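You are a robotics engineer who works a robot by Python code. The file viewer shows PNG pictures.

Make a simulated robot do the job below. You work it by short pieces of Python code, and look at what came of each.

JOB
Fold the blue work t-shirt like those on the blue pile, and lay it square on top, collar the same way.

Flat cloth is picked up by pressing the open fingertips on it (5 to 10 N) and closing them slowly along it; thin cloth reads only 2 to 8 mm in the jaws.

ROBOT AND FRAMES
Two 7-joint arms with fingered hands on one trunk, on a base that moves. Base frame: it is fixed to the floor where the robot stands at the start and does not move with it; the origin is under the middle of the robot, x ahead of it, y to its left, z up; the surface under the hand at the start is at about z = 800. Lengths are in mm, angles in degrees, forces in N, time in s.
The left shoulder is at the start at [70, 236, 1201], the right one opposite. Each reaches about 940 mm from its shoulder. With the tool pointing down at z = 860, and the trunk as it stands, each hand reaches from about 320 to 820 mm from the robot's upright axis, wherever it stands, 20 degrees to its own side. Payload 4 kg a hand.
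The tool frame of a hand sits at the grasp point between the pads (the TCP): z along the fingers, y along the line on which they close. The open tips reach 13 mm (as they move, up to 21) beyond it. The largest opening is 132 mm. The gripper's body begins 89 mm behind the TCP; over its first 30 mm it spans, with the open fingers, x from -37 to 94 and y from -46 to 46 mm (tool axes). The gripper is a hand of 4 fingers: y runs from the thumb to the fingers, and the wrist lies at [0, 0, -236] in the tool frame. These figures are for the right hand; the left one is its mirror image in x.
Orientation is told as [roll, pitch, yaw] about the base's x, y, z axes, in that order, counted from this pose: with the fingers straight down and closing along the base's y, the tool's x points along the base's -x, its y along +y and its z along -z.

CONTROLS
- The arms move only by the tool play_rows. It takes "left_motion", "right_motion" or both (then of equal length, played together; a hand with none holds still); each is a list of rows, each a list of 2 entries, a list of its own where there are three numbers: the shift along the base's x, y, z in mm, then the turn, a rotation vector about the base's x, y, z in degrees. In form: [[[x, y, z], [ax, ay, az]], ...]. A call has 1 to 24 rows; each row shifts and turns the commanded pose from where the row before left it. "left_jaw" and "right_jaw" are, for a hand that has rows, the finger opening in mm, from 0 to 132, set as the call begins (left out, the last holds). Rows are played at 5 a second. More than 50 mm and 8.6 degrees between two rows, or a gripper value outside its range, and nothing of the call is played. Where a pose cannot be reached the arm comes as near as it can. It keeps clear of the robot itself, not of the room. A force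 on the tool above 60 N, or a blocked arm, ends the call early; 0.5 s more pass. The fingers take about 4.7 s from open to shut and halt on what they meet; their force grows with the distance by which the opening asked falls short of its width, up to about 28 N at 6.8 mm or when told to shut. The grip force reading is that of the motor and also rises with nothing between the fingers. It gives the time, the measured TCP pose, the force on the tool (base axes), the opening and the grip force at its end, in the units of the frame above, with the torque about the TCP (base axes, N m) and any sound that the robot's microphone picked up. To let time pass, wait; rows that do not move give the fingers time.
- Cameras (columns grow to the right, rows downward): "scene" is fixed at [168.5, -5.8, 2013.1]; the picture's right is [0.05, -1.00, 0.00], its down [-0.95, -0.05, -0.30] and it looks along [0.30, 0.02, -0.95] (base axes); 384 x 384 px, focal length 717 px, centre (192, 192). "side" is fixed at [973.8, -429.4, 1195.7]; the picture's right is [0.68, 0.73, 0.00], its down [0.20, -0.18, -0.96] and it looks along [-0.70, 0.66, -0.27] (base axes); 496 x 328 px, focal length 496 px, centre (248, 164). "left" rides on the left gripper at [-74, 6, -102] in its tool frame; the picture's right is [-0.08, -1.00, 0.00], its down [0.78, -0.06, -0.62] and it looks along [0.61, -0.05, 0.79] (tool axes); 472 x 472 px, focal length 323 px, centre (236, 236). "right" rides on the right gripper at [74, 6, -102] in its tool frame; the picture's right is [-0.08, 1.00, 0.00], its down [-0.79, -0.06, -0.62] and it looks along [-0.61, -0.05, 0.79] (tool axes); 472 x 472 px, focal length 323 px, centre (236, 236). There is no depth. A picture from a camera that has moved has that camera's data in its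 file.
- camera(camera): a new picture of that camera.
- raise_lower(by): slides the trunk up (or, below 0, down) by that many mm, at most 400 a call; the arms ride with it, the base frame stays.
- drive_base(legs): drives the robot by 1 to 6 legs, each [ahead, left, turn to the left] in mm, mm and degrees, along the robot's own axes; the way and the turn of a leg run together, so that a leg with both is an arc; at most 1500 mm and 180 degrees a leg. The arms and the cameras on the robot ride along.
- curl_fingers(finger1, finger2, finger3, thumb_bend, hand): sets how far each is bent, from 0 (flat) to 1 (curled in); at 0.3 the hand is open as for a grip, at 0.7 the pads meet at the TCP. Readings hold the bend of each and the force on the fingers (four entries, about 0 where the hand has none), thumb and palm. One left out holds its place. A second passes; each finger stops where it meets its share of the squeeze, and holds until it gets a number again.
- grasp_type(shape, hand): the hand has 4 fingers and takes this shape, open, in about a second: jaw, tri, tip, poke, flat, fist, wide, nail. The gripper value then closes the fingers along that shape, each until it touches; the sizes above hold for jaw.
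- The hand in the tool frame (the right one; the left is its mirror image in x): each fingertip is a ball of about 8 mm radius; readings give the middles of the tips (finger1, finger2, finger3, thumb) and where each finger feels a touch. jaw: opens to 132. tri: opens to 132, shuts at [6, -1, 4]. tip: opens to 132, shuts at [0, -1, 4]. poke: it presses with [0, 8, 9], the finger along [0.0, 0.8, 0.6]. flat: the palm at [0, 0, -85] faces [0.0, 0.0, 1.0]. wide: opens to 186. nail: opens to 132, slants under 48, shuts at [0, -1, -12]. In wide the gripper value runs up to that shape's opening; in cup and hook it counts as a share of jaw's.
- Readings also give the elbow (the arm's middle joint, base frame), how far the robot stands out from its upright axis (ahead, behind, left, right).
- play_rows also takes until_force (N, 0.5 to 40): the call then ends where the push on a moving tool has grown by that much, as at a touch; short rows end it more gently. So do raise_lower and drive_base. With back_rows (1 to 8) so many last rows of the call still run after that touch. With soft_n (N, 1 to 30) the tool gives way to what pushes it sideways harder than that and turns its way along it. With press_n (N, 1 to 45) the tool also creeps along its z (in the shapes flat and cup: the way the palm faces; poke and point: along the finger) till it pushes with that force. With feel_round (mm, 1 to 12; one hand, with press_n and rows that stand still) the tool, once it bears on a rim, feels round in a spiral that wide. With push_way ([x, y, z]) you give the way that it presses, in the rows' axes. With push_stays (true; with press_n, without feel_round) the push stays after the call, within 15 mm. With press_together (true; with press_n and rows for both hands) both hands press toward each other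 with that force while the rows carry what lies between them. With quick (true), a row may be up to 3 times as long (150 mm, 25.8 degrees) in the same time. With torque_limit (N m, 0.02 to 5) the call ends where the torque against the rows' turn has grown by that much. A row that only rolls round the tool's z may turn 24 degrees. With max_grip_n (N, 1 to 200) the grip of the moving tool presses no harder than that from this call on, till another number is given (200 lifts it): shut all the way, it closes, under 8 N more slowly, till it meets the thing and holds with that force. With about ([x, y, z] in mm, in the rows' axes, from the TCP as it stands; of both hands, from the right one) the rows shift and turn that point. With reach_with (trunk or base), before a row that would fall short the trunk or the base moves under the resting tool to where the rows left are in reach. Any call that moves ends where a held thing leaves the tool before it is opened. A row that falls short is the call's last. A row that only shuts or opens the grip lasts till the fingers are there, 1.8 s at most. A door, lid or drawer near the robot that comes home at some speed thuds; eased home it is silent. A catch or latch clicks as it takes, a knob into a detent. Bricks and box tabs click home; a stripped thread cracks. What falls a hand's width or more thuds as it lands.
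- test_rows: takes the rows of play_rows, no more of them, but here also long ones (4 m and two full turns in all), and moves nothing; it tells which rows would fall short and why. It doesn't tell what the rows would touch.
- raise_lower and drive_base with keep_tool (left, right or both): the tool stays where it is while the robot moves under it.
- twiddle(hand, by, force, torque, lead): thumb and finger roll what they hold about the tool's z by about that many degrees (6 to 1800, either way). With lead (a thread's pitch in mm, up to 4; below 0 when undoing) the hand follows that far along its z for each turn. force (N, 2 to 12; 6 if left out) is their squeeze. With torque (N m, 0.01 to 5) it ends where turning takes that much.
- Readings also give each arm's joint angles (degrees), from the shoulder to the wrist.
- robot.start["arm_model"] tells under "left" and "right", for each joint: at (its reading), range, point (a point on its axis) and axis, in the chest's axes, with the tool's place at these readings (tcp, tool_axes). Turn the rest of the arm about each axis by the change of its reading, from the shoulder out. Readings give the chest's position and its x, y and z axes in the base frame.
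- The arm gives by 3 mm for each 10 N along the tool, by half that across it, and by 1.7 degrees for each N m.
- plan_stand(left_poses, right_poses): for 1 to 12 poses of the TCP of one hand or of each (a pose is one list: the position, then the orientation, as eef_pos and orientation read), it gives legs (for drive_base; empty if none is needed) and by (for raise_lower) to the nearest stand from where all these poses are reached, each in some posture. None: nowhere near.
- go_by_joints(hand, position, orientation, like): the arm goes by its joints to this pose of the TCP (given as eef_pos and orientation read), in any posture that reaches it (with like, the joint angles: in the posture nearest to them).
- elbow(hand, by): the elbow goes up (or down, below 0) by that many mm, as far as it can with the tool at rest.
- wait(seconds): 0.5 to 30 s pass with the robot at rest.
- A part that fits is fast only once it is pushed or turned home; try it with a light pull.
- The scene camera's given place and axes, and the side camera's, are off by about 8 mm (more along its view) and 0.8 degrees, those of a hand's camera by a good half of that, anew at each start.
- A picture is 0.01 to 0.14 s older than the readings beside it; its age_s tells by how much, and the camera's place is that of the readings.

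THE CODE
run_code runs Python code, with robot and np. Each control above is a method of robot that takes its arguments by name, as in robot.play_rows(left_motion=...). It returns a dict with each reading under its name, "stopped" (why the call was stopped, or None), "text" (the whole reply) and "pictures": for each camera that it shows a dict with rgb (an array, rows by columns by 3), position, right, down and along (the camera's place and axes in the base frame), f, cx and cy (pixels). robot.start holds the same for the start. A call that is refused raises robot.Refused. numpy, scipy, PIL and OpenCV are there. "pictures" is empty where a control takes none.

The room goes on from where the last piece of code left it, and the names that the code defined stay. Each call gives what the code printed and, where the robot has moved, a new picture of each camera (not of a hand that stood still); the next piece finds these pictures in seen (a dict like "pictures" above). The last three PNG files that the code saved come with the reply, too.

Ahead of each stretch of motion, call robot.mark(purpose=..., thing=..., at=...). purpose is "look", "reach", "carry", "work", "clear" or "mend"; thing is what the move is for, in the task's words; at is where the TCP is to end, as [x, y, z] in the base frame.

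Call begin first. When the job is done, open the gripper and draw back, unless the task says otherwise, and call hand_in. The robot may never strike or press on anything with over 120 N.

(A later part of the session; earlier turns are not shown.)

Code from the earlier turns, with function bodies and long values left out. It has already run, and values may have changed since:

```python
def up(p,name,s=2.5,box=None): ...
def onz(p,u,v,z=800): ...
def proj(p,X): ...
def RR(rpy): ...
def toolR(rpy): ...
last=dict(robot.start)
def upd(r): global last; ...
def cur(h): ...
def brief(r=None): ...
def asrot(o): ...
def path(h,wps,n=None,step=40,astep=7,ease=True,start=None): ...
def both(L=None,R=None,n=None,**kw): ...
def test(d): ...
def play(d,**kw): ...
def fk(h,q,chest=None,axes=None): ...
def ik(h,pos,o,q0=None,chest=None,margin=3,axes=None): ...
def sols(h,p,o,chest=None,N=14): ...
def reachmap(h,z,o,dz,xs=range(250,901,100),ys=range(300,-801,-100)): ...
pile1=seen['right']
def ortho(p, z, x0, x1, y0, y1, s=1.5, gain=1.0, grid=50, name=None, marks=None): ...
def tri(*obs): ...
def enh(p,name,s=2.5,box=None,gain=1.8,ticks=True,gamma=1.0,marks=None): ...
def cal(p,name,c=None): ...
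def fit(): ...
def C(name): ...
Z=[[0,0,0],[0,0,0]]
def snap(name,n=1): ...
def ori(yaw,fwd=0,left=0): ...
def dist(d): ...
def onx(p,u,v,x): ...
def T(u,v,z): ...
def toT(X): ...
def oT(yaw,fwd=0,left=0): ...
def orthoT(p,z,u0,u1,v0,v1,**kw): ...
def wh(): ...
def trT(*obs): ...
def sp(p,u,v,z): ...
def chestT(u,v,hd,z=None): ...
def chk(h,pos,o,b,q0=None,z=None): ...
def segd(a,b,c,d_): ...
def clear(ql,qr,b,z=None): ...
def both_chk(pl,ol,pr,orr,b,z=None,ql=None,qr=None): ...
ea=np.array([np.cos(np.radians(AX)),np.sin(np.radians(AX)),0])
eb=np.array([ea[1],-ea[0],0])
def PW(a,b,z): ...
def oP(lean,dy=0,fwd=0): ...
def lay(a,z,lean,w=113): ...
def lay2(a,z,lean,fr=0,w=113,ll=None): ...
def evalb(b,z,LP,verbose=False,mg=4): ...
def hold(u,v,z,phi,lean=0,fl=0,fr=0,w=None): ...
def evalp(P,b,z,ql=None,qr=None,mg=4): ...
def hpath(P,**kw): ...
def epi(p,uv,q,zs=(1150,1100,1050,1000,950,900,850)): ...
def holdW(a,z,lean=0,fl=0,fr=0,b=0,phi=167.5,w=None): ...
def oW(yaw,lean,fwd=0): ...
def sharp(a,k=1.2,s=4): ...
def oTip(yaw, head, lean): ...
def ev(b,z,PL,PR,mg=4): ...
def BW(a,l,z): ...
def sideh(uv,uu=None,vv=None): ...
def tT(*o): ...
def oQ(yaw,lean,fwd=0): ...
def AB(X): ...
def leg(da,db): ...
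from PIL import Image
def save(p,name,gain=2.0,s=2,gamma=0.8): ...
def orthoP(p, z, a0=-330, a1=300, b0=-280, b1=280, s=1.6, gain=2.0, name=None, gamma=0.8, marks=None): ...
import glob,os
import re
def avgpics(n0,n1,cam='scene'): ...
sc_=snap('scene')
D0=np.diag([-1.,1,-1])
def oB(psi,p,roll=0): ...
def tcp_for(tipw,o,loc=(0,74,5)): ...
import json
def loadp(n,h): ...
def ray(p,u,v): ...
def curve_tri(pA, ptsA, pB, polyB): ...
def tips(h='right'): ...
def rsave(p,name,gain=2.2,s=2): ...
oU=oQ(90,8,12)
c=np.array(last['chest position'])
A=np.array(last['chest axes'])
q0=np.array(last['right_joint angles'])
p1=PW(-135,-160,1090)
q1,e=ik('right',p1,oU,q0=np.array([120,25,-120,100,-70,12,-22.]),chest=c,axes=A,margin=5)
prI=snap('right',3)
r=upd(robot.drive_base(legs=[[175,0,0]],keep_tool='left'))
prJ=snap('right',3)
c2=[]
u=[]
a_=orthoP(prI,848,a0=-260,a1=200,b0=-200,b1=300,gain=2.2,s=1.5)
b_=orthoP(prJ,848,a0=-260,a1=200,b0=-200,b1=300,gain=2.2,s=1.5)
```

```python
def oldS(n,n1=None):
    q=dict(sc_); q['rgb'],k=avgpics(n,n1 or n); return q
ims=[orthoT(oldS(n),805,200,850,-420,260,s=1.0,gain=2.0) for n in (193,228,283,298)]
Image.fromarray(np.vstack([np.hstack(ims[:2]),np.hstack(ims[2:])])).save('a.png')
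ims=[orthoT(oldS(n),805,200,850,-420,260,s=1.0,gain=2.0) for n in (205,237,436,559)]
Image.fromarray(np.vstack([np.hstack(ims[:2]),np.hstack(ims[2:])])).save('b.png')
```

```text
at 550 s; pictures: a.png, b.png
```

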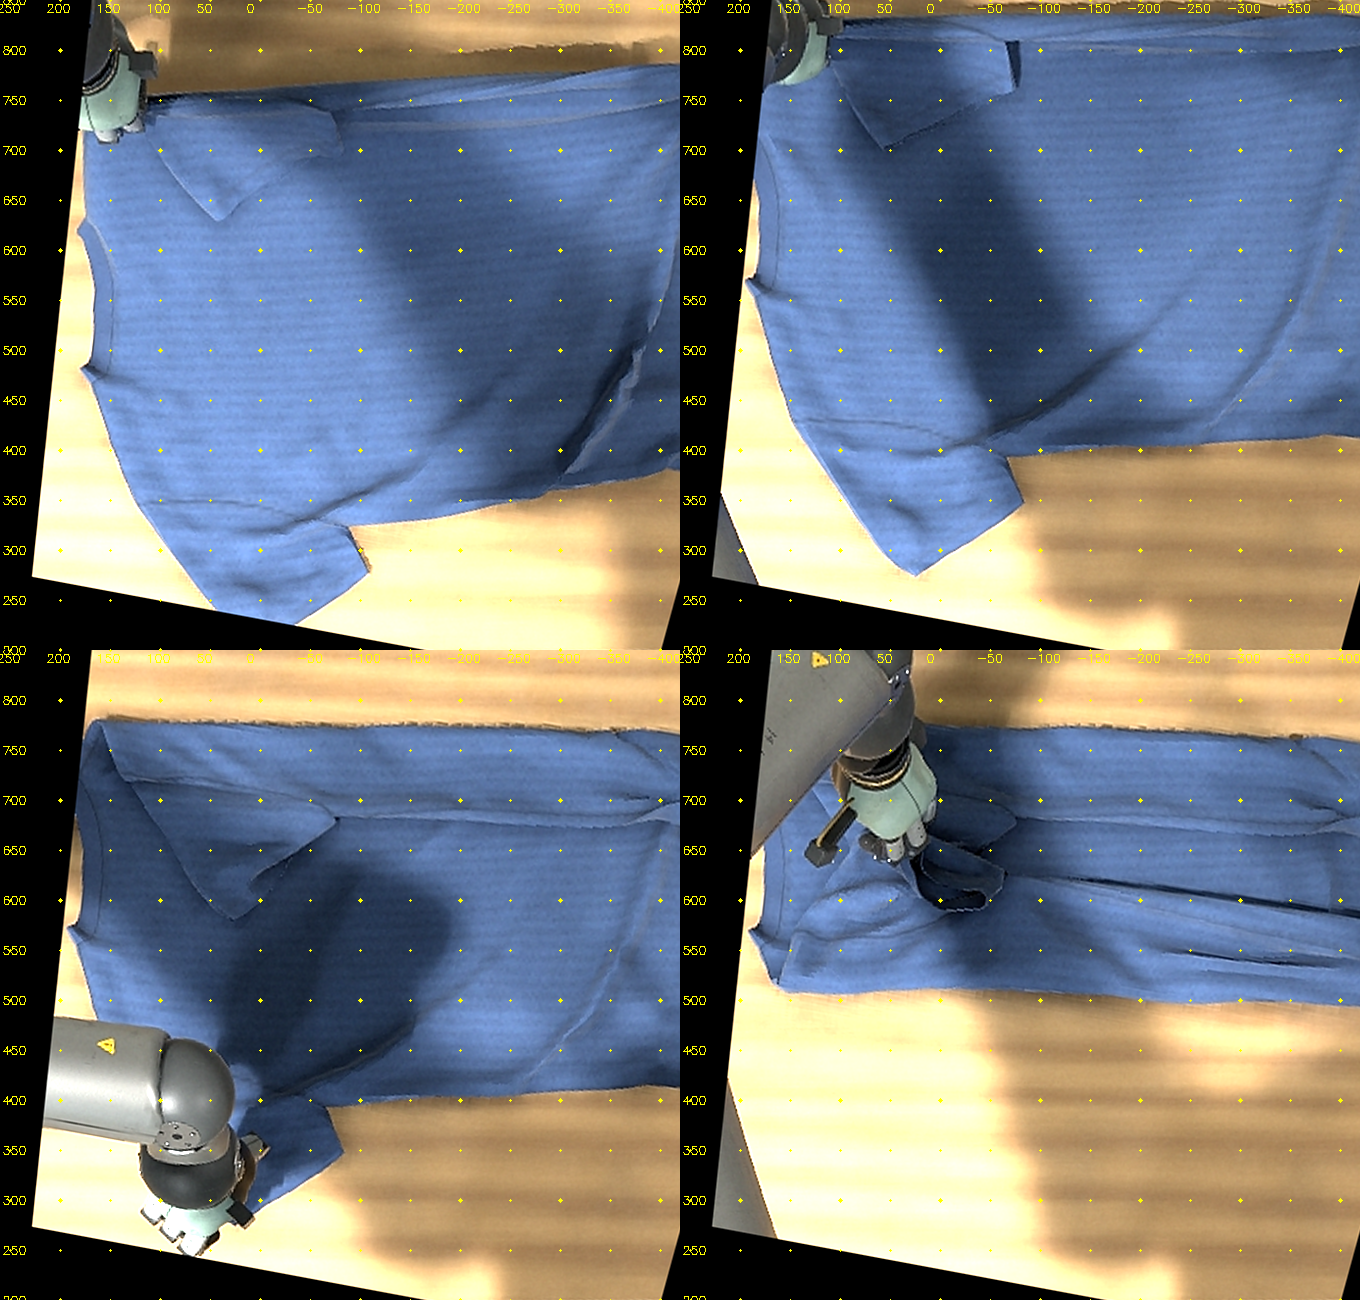

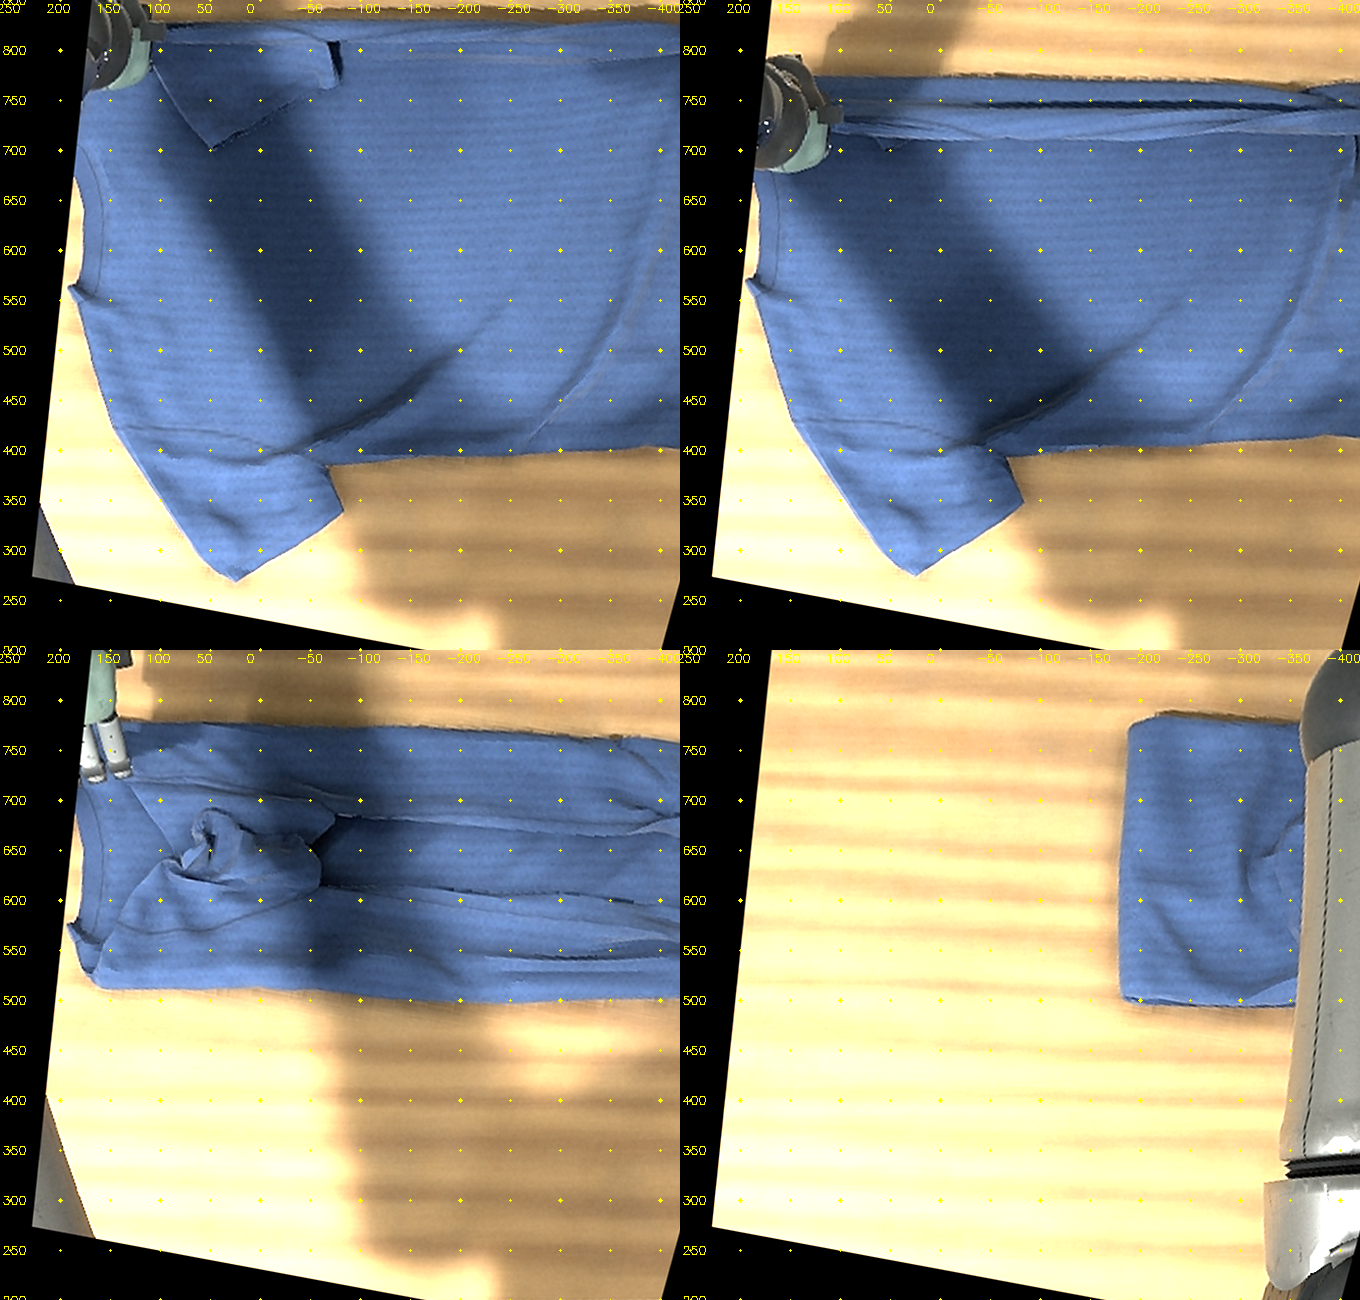

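```python
pP=PW(-95,72,915); oP=oQ(90,0,0)
robot.mark(purpose='mend',thing="top shirt of the blue pile: slide it back in line",at=PW(-95,72,888).round(0).tolist())
d=both(R=[(PW(-105,62,980),oQ(90,2,3)),(pP,oP)],step=30,astep=6)
d2={'right_motion':d['right_motion']+[[[0,0,-30],[0,0,0]],[(-ea*20-eb*75).tolist(),[0,0,-8.5]]]}
r=test(d2)
if 'short' not in r['text']:
    r=play(d,right_jaw=104)
    r=upd(robot.play_rows(right_motion=[[[0,0,-5],[0,0,0]]]*9,until_force=3.5)); brief(r); print(tips(),last['right_finger forces'])
    prK=snap('right',2); save(prK,'r.png',2.0)
```

```text
every row is in reach
right fingertips at the last pose, as now bent (base frame): [[497.0, -729.0, 881.0], [499.0, -706.0, 881.0], [502.0, -684.0, 880.0], [649.0, -724.0, 882.0]]
t 552.5 stopped None
  left [525.6, -560.5, 1017.2] [18.2, 15.2, -175.9] F [-0.3, 0.4, 0.1] open 0.0 grip 28.1 J [93.2, 28.5, -94.9, 113.2, -66.6, -12.9, 83.8]
  right [646.9, -693.1, 915.3] [-0.1, 0.1, 92.0] F [-0.2, 0.4, -0.8] open 104.1 grip 0.0 J [97.7, 11.5, -125.4, 65.6, -61.3, 20.0, -34.7]
t 554.8 stopped stopped in row 9 (right hand): the force on the tool changed by as much as was asked; the commanded pose now lies on the row's line, as far along as the tool got
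  left [526.0, -560.4, 1016.7] [18.2, 15.1, -175.9] F [-0.5, 0.3, -0.2] open 0.0 grip 27.9 J [93.2, 28.5, -95.0, 113.1, -66.6, -12.9, 83.8]
  right [647.8, -692.3, 879.5] [0.1, 0.0, 92.0] F [0.1, 0.0, 1.2] open 104.7 grip 0.1 J [93.7, 10.0, -126.3, 61.8, -59.2, 19.2, -35.7]
[[-118.0, 12.0, 874.0], [-95.0, 12.0, 874.0], [-72.0, 12.0, 875.0], [-94.0, 134.0, 876.0]] [0.0, 0.1, 0.1, 0.1, 0.1, 0.0]
at 555 s; pictures: scene, right, side, r.png
```

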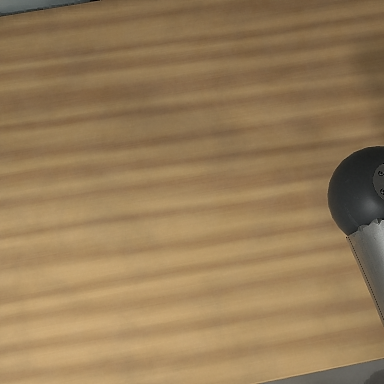

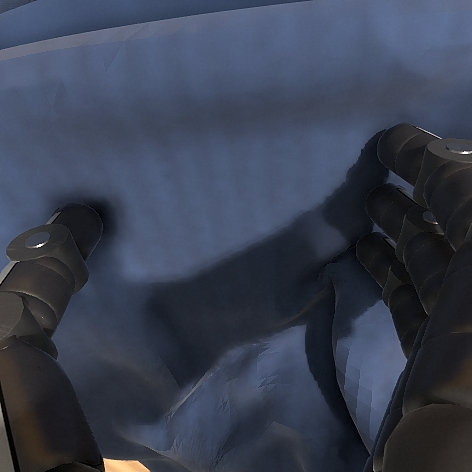

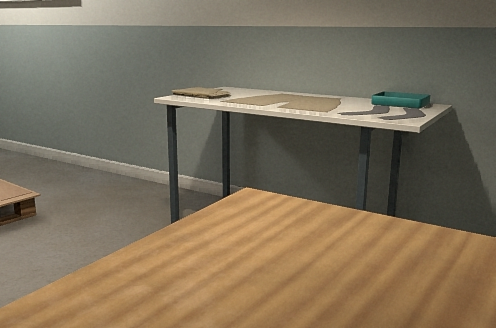

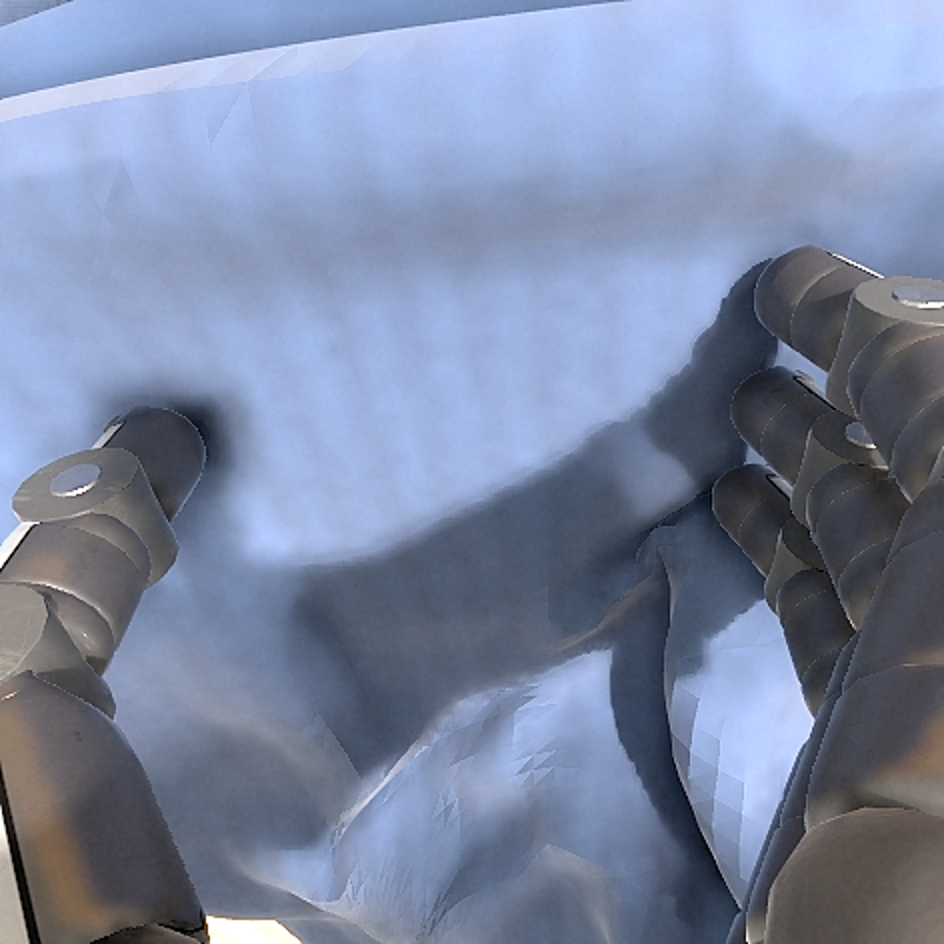

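```python
w=np.array([.5,.8]+[1]*9+[.8,.5]); w/=w.sum()
D=-18*ea-78*eb
rows=[Z]*3+[[(D*k).tolist(),[0,0,-8.5*k]] for k in w]
r=upd(robot.play_rows(right_motion=rows,press_n=5)); brief(r); print(tips(),last['right_moment'])
prL=snap('right',2); save(prL,'r.png',2.0)
pl=snap('left',2); orthoP(pl,848,a0=-260,a1=260,b0=-120,b1=330,gain=2.2,s=1.5,name='ol.png');
```

```text
t 558.9 stopped None
  left [525.6, -560.6, 1017.1] [18.2, 15.2, -175.9] F [-0.6, 0.4, 0.0] open 0.0 grip 27.6 J [93.2, 28.5, -94.9, 113.1, -66.6, -12.9, 83.8]
  right [570.9, -712.9, 876.1] [-0.1, -0.2, 83.4] F [1.9, 0.6, 2.4] open 103.7 grip 0.0 J [94.6, 22.6, -121.4, 85.6, -60.5, 6.2, -19.6]
[[-127.0, -68.0, 871.0], [-104.0, -64.0, 871.0], [-81.0, -62.0, 871.0], [-122.0, 56.0, 873.0]] [-0.04, -0.12, 0.03]
at 559 s; pictures: scene, right, side, r.png, ol.png
```

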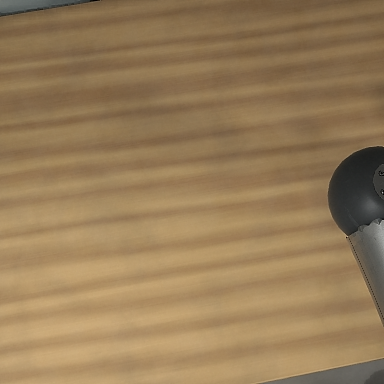

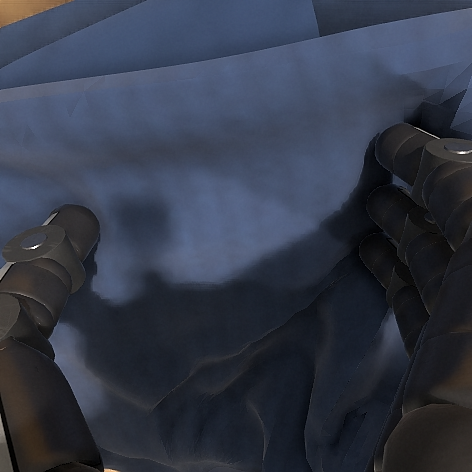

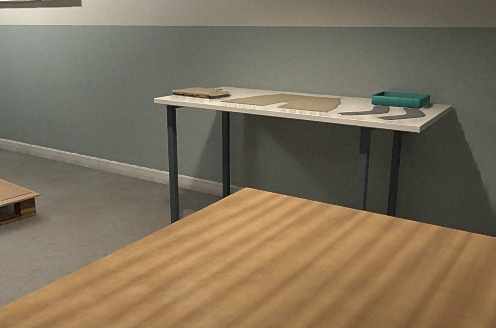

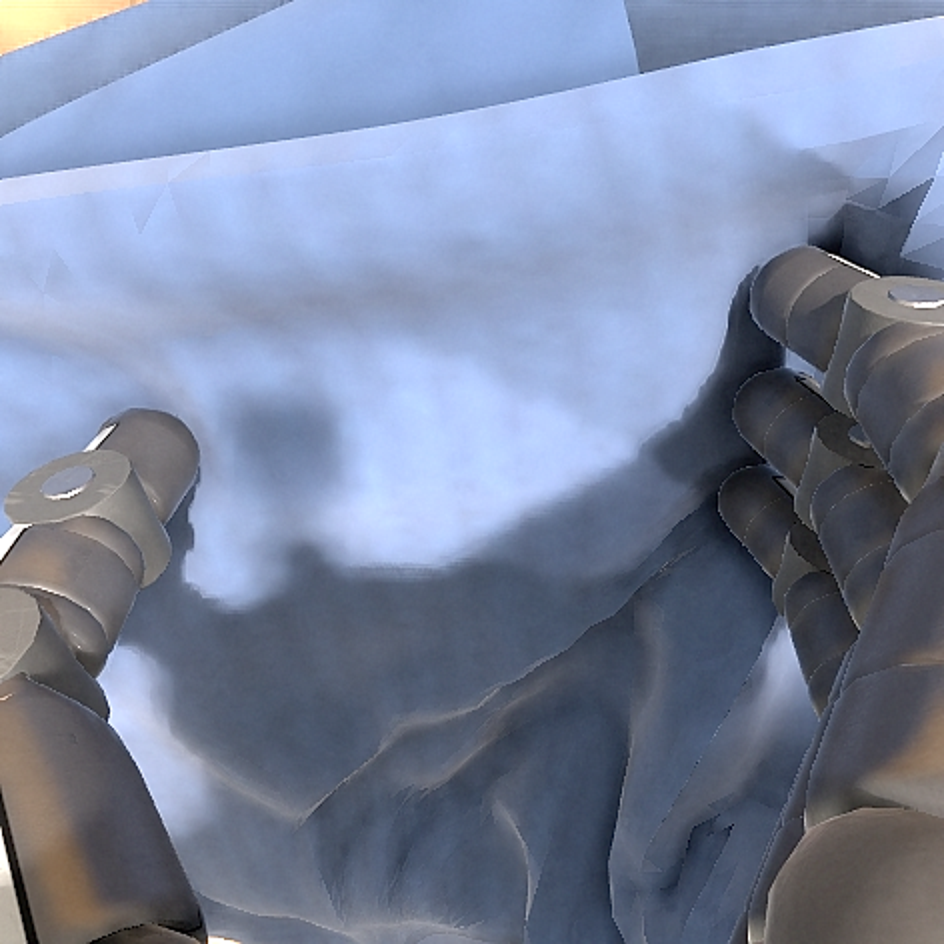

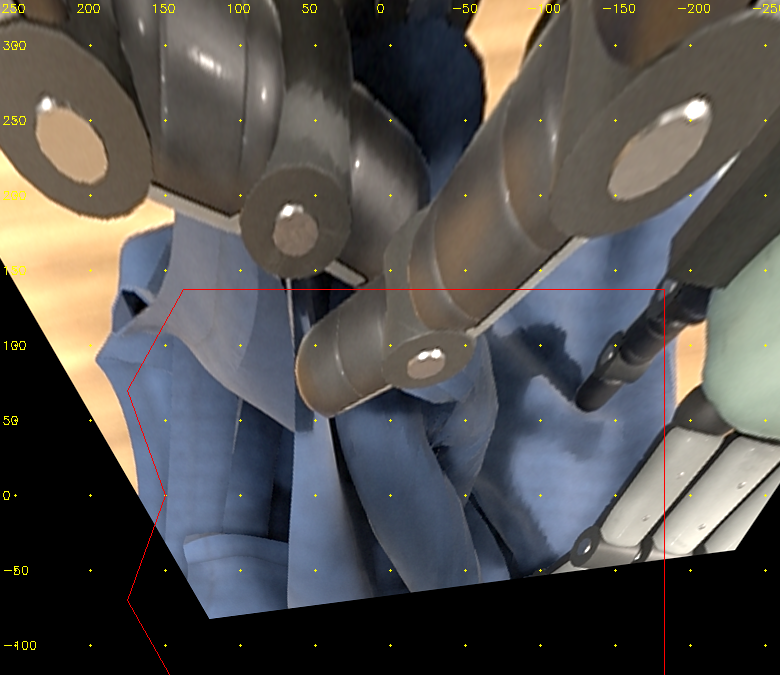

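```python
PLw=[(PW(45,-50,1020),oQ(180,18,15)),(PW(180,-70,1030),oQ(180,25,10)),(PW(350,-75,990),oQ(180,30,8)),(PW(490,-70,940),oQ(180,30,8))]
PRw=[(PW(-118,-4,940),oQ(83,0,0)),(PW(-130,0,1030),oQ(86,4,4)),(PW(-135,5,1075),oQ(90,6,8)),(PW(-135,10,1085),oQ(90,6,8))]
dl=path('left',PLw,step=26,astep=5); n=len(dl)
dr=path('right',PRw,n=n-6,step=26,astep=5)
d={'left_motion':[Z]*2+dl,'right_motion':dr+[Z]*8}
print(len(d['left_motion']),len(d['right_motion'])); r=test(d)
for b_ in [(-60,-300,0),(-60,-330,0)]:
    c_,A_=chestT(*b_)
    q,e=ik('left',T(430,170,880),oT(180,8,-30),q0=np.array([90,40,-100,90,-60,0,70.]),chest=c_,axes=A_,margin=5); print('L',q.round(0),round(e,1))
    for pp_,o_ in [(PW(-135,10,1085),oQ(90,6,8)),(PW(0,70,870),oQ(90,0,0)),(PW(0,70,870),oQ(0,0,0)),(PW(0,0,870),oQ(90,0,0))]:
        q,e=ik('right',pp_,o_,q0=np.array([100,20,-115,90,-60,10,0.]),chest=c_,axes=A_,margin=5); print('  R',AB(pp_),q.round(0),round(e,1))
```

```text
22 22
every row is in reach
left fingertips at the last pose, as now bent (base frame): [[465.0, -103.0, 933.0], [489.0, -128.0, 940.0], [510.0, -100.0, 938.0], [488.0, -111.0, 940.0]]
right fingertips at the last pose, as now bent (base frame): [[528.0, -761.0, 1073.0], [528.0, -738.0, 1070.0], [526.0, -715.0, 1068.0], [649.0, -733.0, 1090.0]]
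L [  84.   74. -113.   77.  -49.   34.    9.] 0.0
  R [-135.   10. 1085.] [ 139.   74. -142.   97.  -79.    3.  -59.] 47.6
  R [  0.  70. 870.] [ 102.   51. -137.   83.  -53.   12.  -45.] 0.0
  R [  0.  70. 870.] [  92.   55. -119.   81.  -63.    5.   39.] 0.0
  R [  0.   0. 870.] [ 103.   61. -135.   99.  -57.    1.  -42.] 0.0
L [  85.   72. -117.   70.  -50.   38.    5.] 0.0
  R [-135.   10. 1085.] [ 139.   73. -142.  102.  -79.    3.  -53.] 44.4
  R [  0.  70. 870.] [ 101.   50. -136.   86.  -54.   10.  -41.] 0.0
  R [  0.  70. 870.] [  91.   54. -118.   84.  -64.    4.   43.] 0.0
  R [  0.   0. 870.] [ 103.   59. -134.  102.  -57.    0.  -37.] 0.0
at 559 s; pictures: scene, side
```

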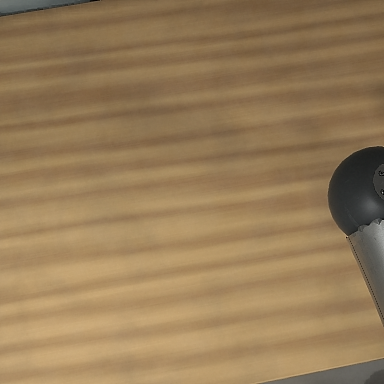

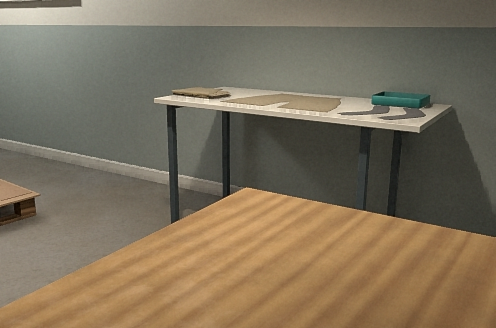

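```python
for b_ in [(-70,-360,0),(-70,-400,0)]:
    c_,A_=chestT(*b_)
    q,e=ik('left',T(430,170,880),oT(180,8,-30),q0=np.array([90,40,-100,90,-60,0,70.]),chest=c_,axes=A_,margin=5); print('L',q.round(0),round(e,1))
    for pp_,o_ in [(PW(-100,20,1080),oQ(90,6,6)),(PW(-100,20,1080),oQ(90,12,6)),(PW(-100,30,1060),oQ(90,14,10)),(PW(-60,30,1080),oQ(90,14,10))]:
        q,e=ik('right',pp_,o_,q0=np.array([110,40,-125,90,-65,10,-30.]),chest=c_,axes=A_,margin=5); print('  R',AB(pp_),q.round(0),round(e,1))
```

```text
L [  88.   68. -124.   62.  -48.   46.    3.] 0.0
  R [-100.   20. 1080.] [ 139.   64. -142.  108.  -79.    8.  -42.] 7.2
  R [-100.   20. 1080.] [ 137.   59. -142.  108.  -79.    6.  -37.] 15.8
  R [-100.   30. 1060.] [ 135.   61. -142.  111.  -79.   -1.  -35.] 0.0
  R [ -60.   30. 1080.] [ 136.   54. -140.  113.  -79.    3.  -29.] 0.0
L [  91.   64. -136.   53.  -40.   56.    5.] 0.0
  R [-100.   20. 1080.] [ 138.   61. -139.  113.  -79.    9.  -34.] 0.0
  R [-100.   20. 1080.] [ 138.   55. -142.  113.  -79.    8.  -30.] 0.0
  R [-100.   30. 1060.] [ 133.   56. -138.  115.  -79.    0.  -27.] 0.0
  R [ -60.   30. 1080.] [ 133.   50. -136.  115.  -79.    5.  -22.] 0.0
at 559 s; pictures: none, as the robot has not moved
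```

```python
robot.mark(purpose='mend',thing='blue work t-shirt: draw it back onto the table to refold it narrower',at=T(430,170,880).round(0).tolist())
PRw=[(PW(-116,-4,940),oQ(83,0,0)),(PW(-100,12,1020),oQ(87,8,6)),(PW(-75,30,1060),oQ(90,14,10))]
dl=path('left',PLw,step=26,astep=5); n=len(dl)
dr=path('right',PRw,n=n-8,step=26,astep=5)
d={'left_motion':[Z]*2+dl,'right_motion':dr+[Z]*10}
r=test(d)
if 'short' not in r['text']:
    r=play(d,right_jaw=132); print(last['left_fingertips'])
    prM=snap('right',2); save(prM,'r.png',2.0)
```

```text
every row is in reach
left fingertips at the last pose, as now bent (base frame): [[465.0, -103.0, 933.0], [489.0, -128.0, 940.0], [510.0, -100.0, 938.0], [488.0, -111.0, 940.0]]
right fingertips at the last pose, as now bent (base frame): [[547.0, -701.0, 1049.0], [546.0, -679.0, 1044.0], [545.0, -657.0, 1038.0], [667.0, -672.0, 1067.0]]
t 564.4 stopped None
  left [488.0, -113.7, 940.4] [30.1, 7.6, -176.0] F [-0.2, -0.1, -0.3] open 0.0 grip 27.7 J [81.4, 80.3, -97.0, 87.7, -60.8, 27.1, 12.0]
  right [604.9, -674.4, 1058.8] [-10.3, 14.2, 90.3] F [-0.4, 0.0, -1.1] open 131.1 grip 0.1 J [118.0, 7.8, -124.5, 88.9, -72.3, 14.9, -15.6]
[[-23.2, -11.5, -2.0], [-0.6, 12.9, 8.5], [22.8, -13.2, -0.6], [0.1, -2.1, -0.9]]
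at 565 s; pictures: scene, right, left, side, r.png
```

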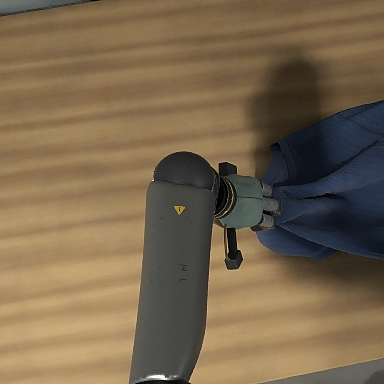

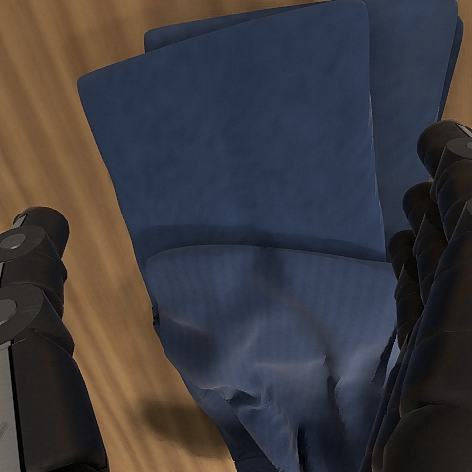

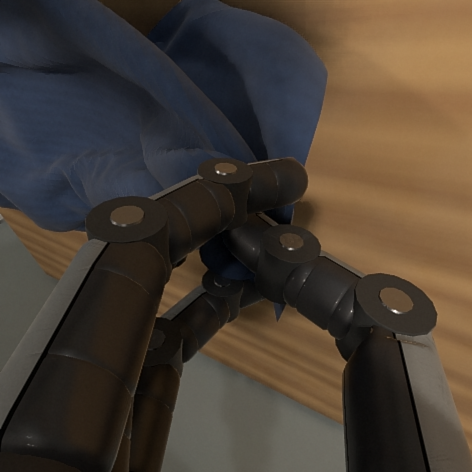

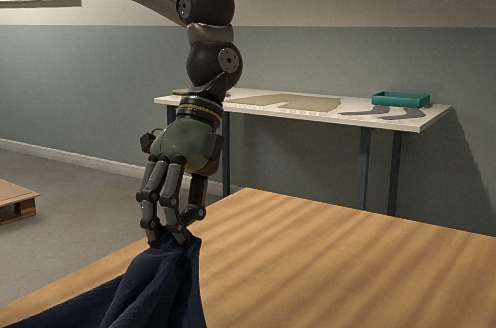

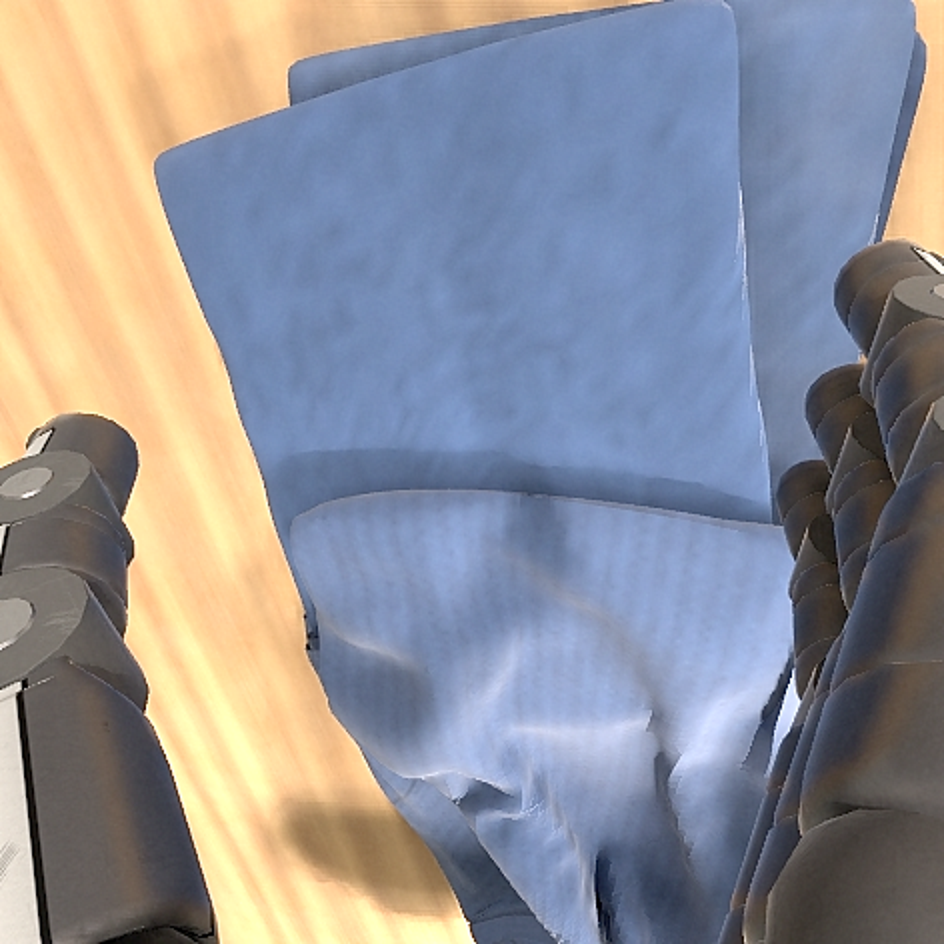

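```python
r=upd(robot.drive_base(legs=[[44,182,13.8]],keep_tool='right')); brief(r); print(last['robot x, y, heading'],toT(cur('left')[0]).round(0))
d=both(L=[(T(425,175,885),oT(180,8,-30))],step=24,astep=5)
r=test(d)
if 'short' not in r['text']:
    r=play(d); print(last['left_fingertips'])
    prN=snap('right',3); save(prN,'r.png',2.0)
    orthoP(prN,852,a0=-260,a1=340,b0=-220,b1=300,gain=2.2,s=1.5,name='or.png')
    sc_=snap('scene',3); orthoT(sc_,808,200,850,-450,260,s=1.4,gain=2.2,name='a.png');
```

```text
t 569.0 stopped None
  left [387.0, 173.2, 940.5] [30.1, 7.6, -162.3] F [0.1, 0.1, -0.3] open 0.0 grip 28.1 J [81.3, 80.2, -97.1, 87.3, -60.8, 27.4, 11.8]
  right [604.6, -676.4, 1059.3] [-10.0, 14.2, 90.7] F [-0.6, -0.1, -1.0] open 131.1 grip 0.0 J [135.0, 54.7, -141.9, 114.8, -76.7, 1.4, -27.3]
[26.7, -380.5, 14.0] [418.  72. 940.]
every row is in reach
left fingertips at the last pose, as now bent (base frame): [[344.0, 280.0, 877.0], [373.0, 260.0, 883.0], [388.0, 293.0, 882.0], [368.0, 277.0, 884.0]]
t 571.0 stopped None
  left [368.1, 274.9, 885.2] [30.0, 7.5, -163.4] F [-0.2, 0.0, 0.0] open 0.0 grip 28.3 J [77.2, 68.9, -104.1, 54.0, -63.5, 41.9, -10.4]
  right [604.9, -675.6, 1059.4] [-10.0, 14.2, 90.7] F [-0.6, 0.2, -0.9] open 131.1 grip 0.0 J [135.0, 54.7, -141.9, 114.8, -76.7, 1.3, -27.2]
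[[-23.2, -11.5, -2.0], [-0.6, 12.9, 8.5], [22.8, -13.2, -0.6], [0.1, -2.1, -0.9]]
at 571 s; pictures: scene, left, side, r.png, or.png, a.png
```

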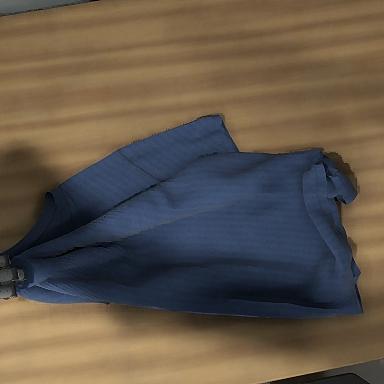

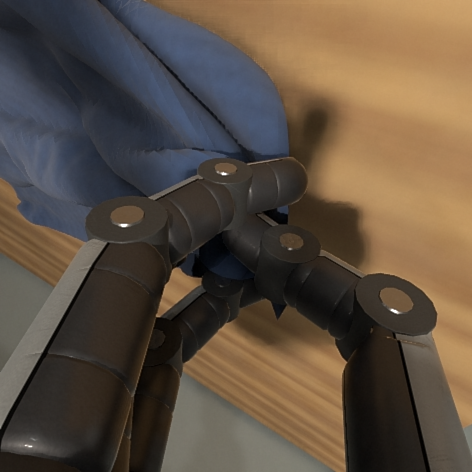

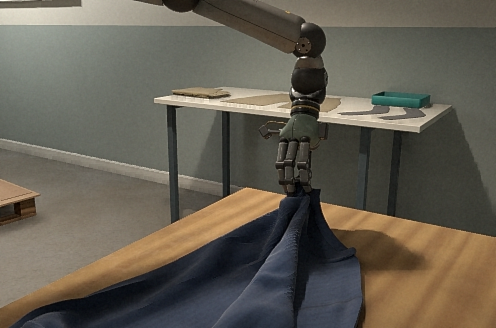

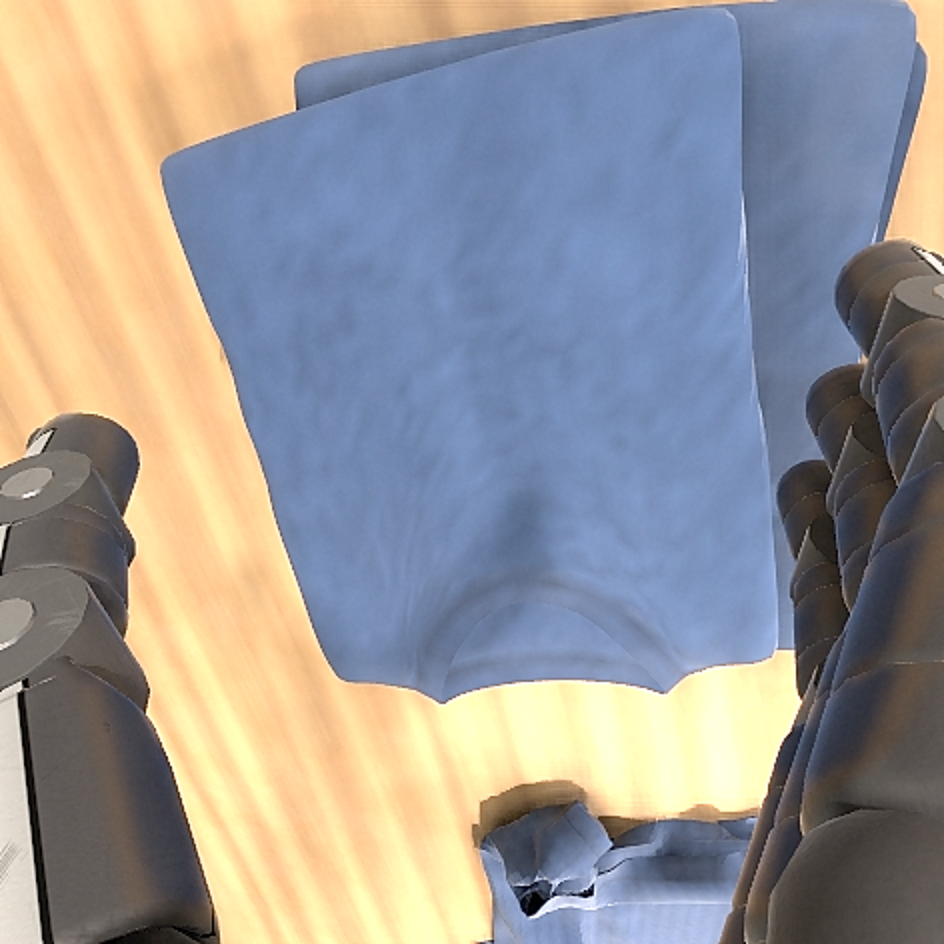

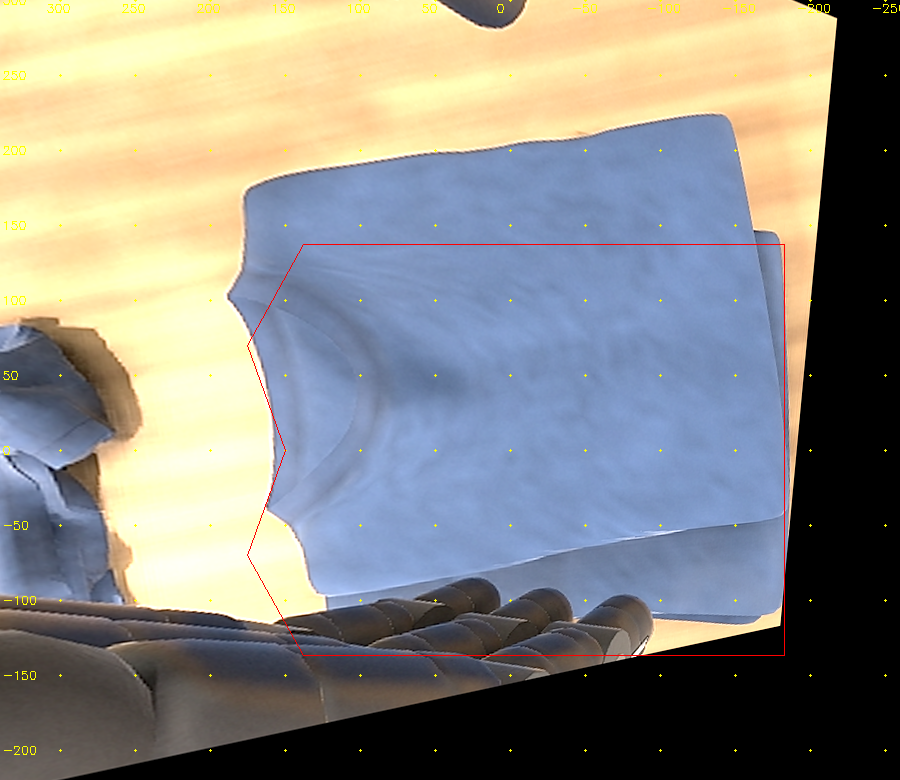

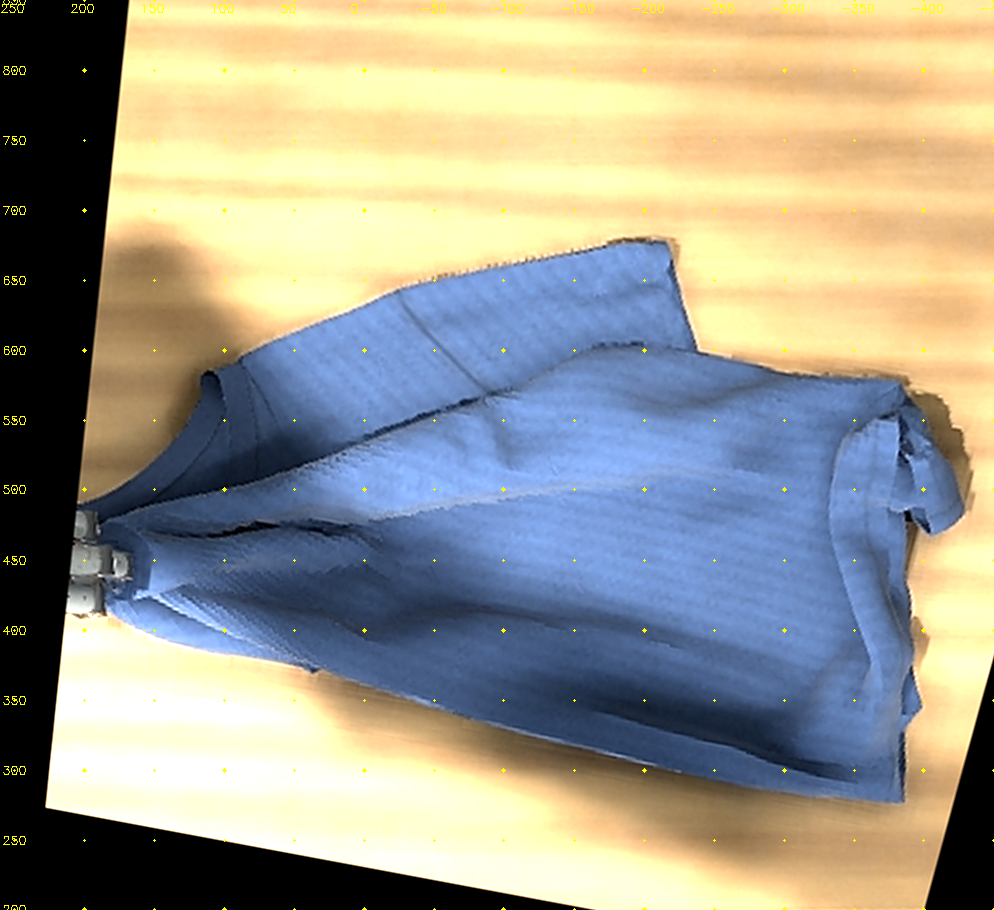

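```python
robot.mark(purpose='mend',thing="top shirt of the blue pile: slide it back in line",at=PW(-33,1,864).round(0).tolist())
d=both(R=[(PW(-30,52,950),oQ(93,4,3)),(PW(-15,60,882),oQ(94,0,0))],step=30,astep=6)
d2={'right_motion':d['right_motion']+[[[0,0,-20],[0,0,0]],[(-ea*18-eb*59).tolist(),[0,0,-8.7]]]}
r=test(d2)
if 'short' not in r['text']:
    r=play(d,right_jaw=104)
    r=upd(robot.play_rows(right_motion=[[[0,0,-4],[0,0,0]]]*7,until_force=3.0)); brief(r); print(tips())
    D=-18*ea-59*eb
    w=np.array([.5,.8]+[1]*7+[.8,.5]); w/=w.sum()
    rows=[Z]*2+[[(D*k).tolist(),[0,0,-8.7*k]] for k in w]
    r=upd(robot.play_rows(right_motion=rows,press_n=5)); brief(r); print(tips(),last['right_moment'])
    prO=snap('right',2); save(prO,'r.png',2.0)
```

```text
every row is in reach
right fingertips at the last pose, as now bent (base frame): [[500.0, -652.0, 857.0], [501.0, -629.0, 857.0], [502.0, -606.0, 856.0], [651.0, -637.0, 859.0]]
t 573.6 stopped None
  left [368.3, 275.0, 885.1] [29.9, 7.5, -163.3] F [-0.3, -0.2, -0.2] open 0.0 grip 27.8 J [77.3, 69.1, -104.0, 54.2, -63.4, 41.7, -10.3]
  right [632.7, -613.9, 881.7] [0.0, 0.0, 95.6] F [-0.4, 0.2, -0.8] open 104.5 grip 0.0 J [98.2, 51.4, -125.3, 90.8, -61.0, 4.6, -42.5]
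t 574.9 stopped stopped in row 4 (right hand): the force on the tool changed by as much as was asked; the commanded pose now lies on the row's line, as far along as the tool got
  left [368.4, 274.9, 884.9] [29.9, 7.5, -163.3] F [-0.1, -0.1, -0.1] open 0.0 grip 28.0 J [77.3, 69.1, -104.0, 54.2, -63.4, 41.7, -10.3]
  right [633.3, -613.5, 873.2] [0.0, 0.0, 95.6] F [-0.5, 0.5, -1.0] open 104.3 grip 0.1 J [97.1, 51.1, -125.3, 90.2, -60.1, 4.3, -42.6]
[[-42.0, 1.0, 868.0], [-20.0, 0.0, 868.0], [4.0, -1.0, 868.0], [-11.0, 122.0, 869.0]]
t 578.0 stopped None
  left [368.3, 275.1, 884.8] [29.9, 7.5, -163.3] F [-0.3, 0.0, 0.1] open 0.0 grip 27.7 J [77.3, 69.0, -104.0, 54.1, -63.5, 41.8, -10.3]
  right [575.6, -632.7, 869.5] [0.3, 0.1, 87.3] F [1.4, 1.0, 4.3] open 104.3 grip 0.0 J [96.8, 59.7, -124.3, 102.1, -61.6, -2.2, -32.4]
[[-51.0, -60.0, 865.0], [-28.0, -58.0, 865.0], [-5.0, -56.0, 865.0], [-37.0, 64.0, 865.0]] [-0.09, 0.12, 0.0]
at 578 s; pictures: scene, right, side, r.png
```

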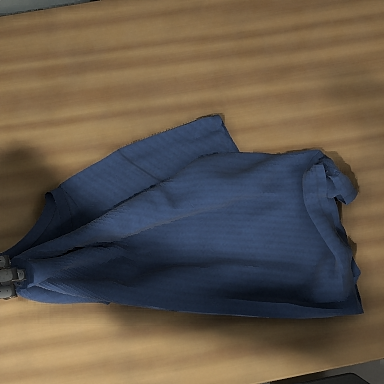

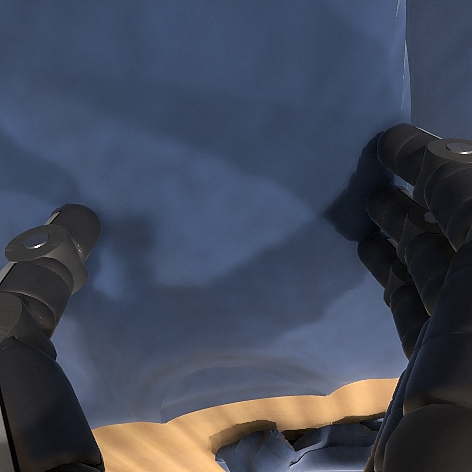

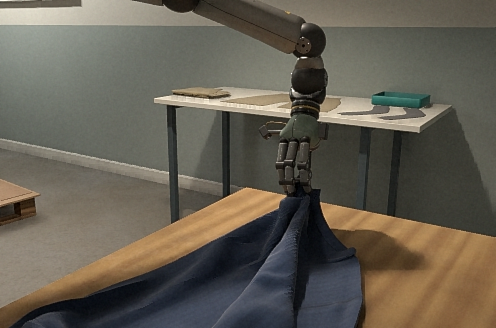

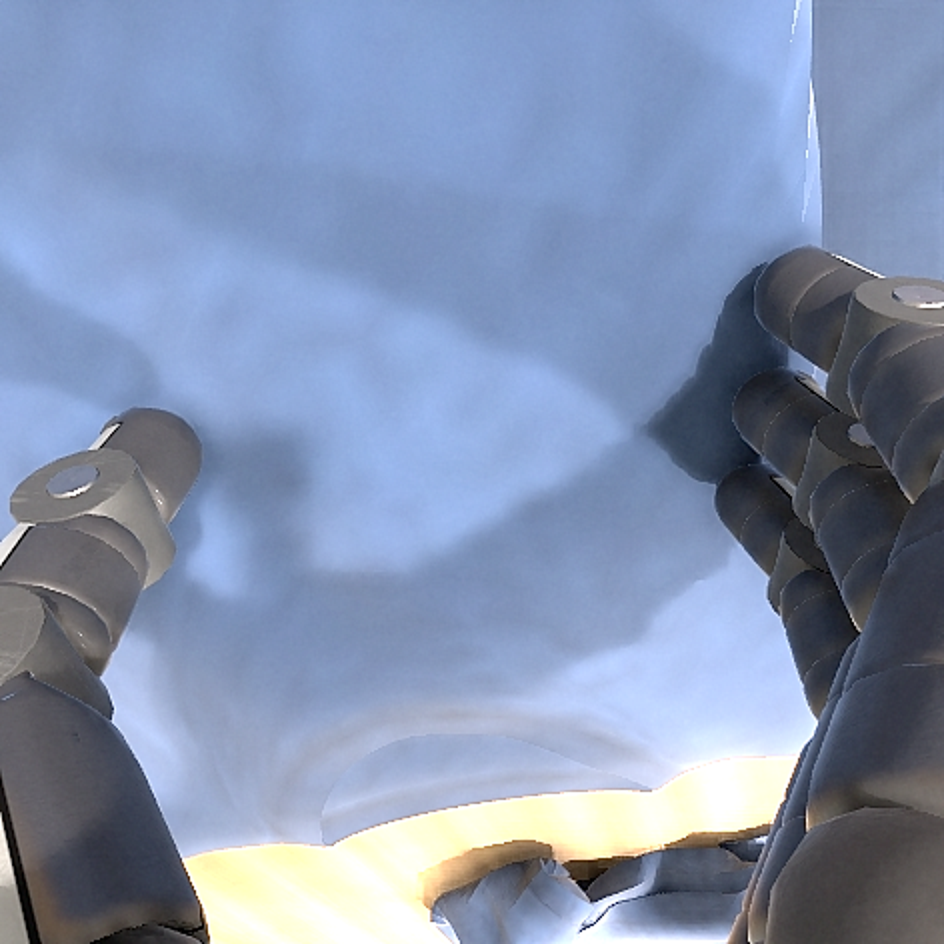

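```python
orthoP(prO,857,a0=-150,a1=250,b0=-180,b1=240,gain=2.2,s=1.6,name='or.png')
def tipsat(p,o,jaw=132):
    M=o.as_matrix()@D0; return [AB(p+M@np.array(t)).tolist() for t in([23,74,5],[0,74,5],[-23,74,5],[0,-76,4])]
for fw in (10,16,22):
    o1=oQ(0,0,fw); pA=PW(-19,234,858); o2=oQ(-8.7,0,fw)
    print(fw,tipsat(pA,o1))
    d=both(R=[(PW(-33,5,915),None),(PW(-25,130,925),oQ(40,0,fw/2)),(PW(-19,234,900),o1),(pA,o1),(PW(-60,160,858),o2)],step=36,astep=7)
    print(len(d['right_motion'])); r=test(d)
```

```text
10 [[55.0, 212.0, 849.0], [55.0, 235.0, 853.0], [55.0, 258.0, 857.0], [-95.0, 235.0, 854.0]]
20
every row is in reach
right fingertips at the last pose, as now bent (base frame): [[719.0, -593.0, 848.0], [742.0, -596.0, 852.0], [764.0, -599.0, 856.0], [727.0, -717.0, 850.0]]
16 [[55.0, 213.0, 847.0], [55.0, 235.0, 853.0], [55.0, 257.0, 860.0], [-95.0, 235.0, 854.0]]
20
every row is in reach
right fingertips at the last pose, as now bent (base frame): [[720.0, -593.0, 847.0], [742.0, -596.0, 853.0], [764.0, -599.0, 859.0], [727.0, -717.0, 849.0]]
22 [[55.0, 215.0, 845.0], [55.0, 236.0, 853.0], [55.0, 257.0, 862.0], [-95.0, 235.0, 854.0]]
20
every row is in reach
right fingertips at the last pose, as now bent (base frame): [[722.0, -593.0, 845.0], [743.0, -596.0, 854.0], [764.0, -599.0, 862.0], [728.0, -717.0, 848.0]]
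at 578 s; pictures: scene, side, or.png
```

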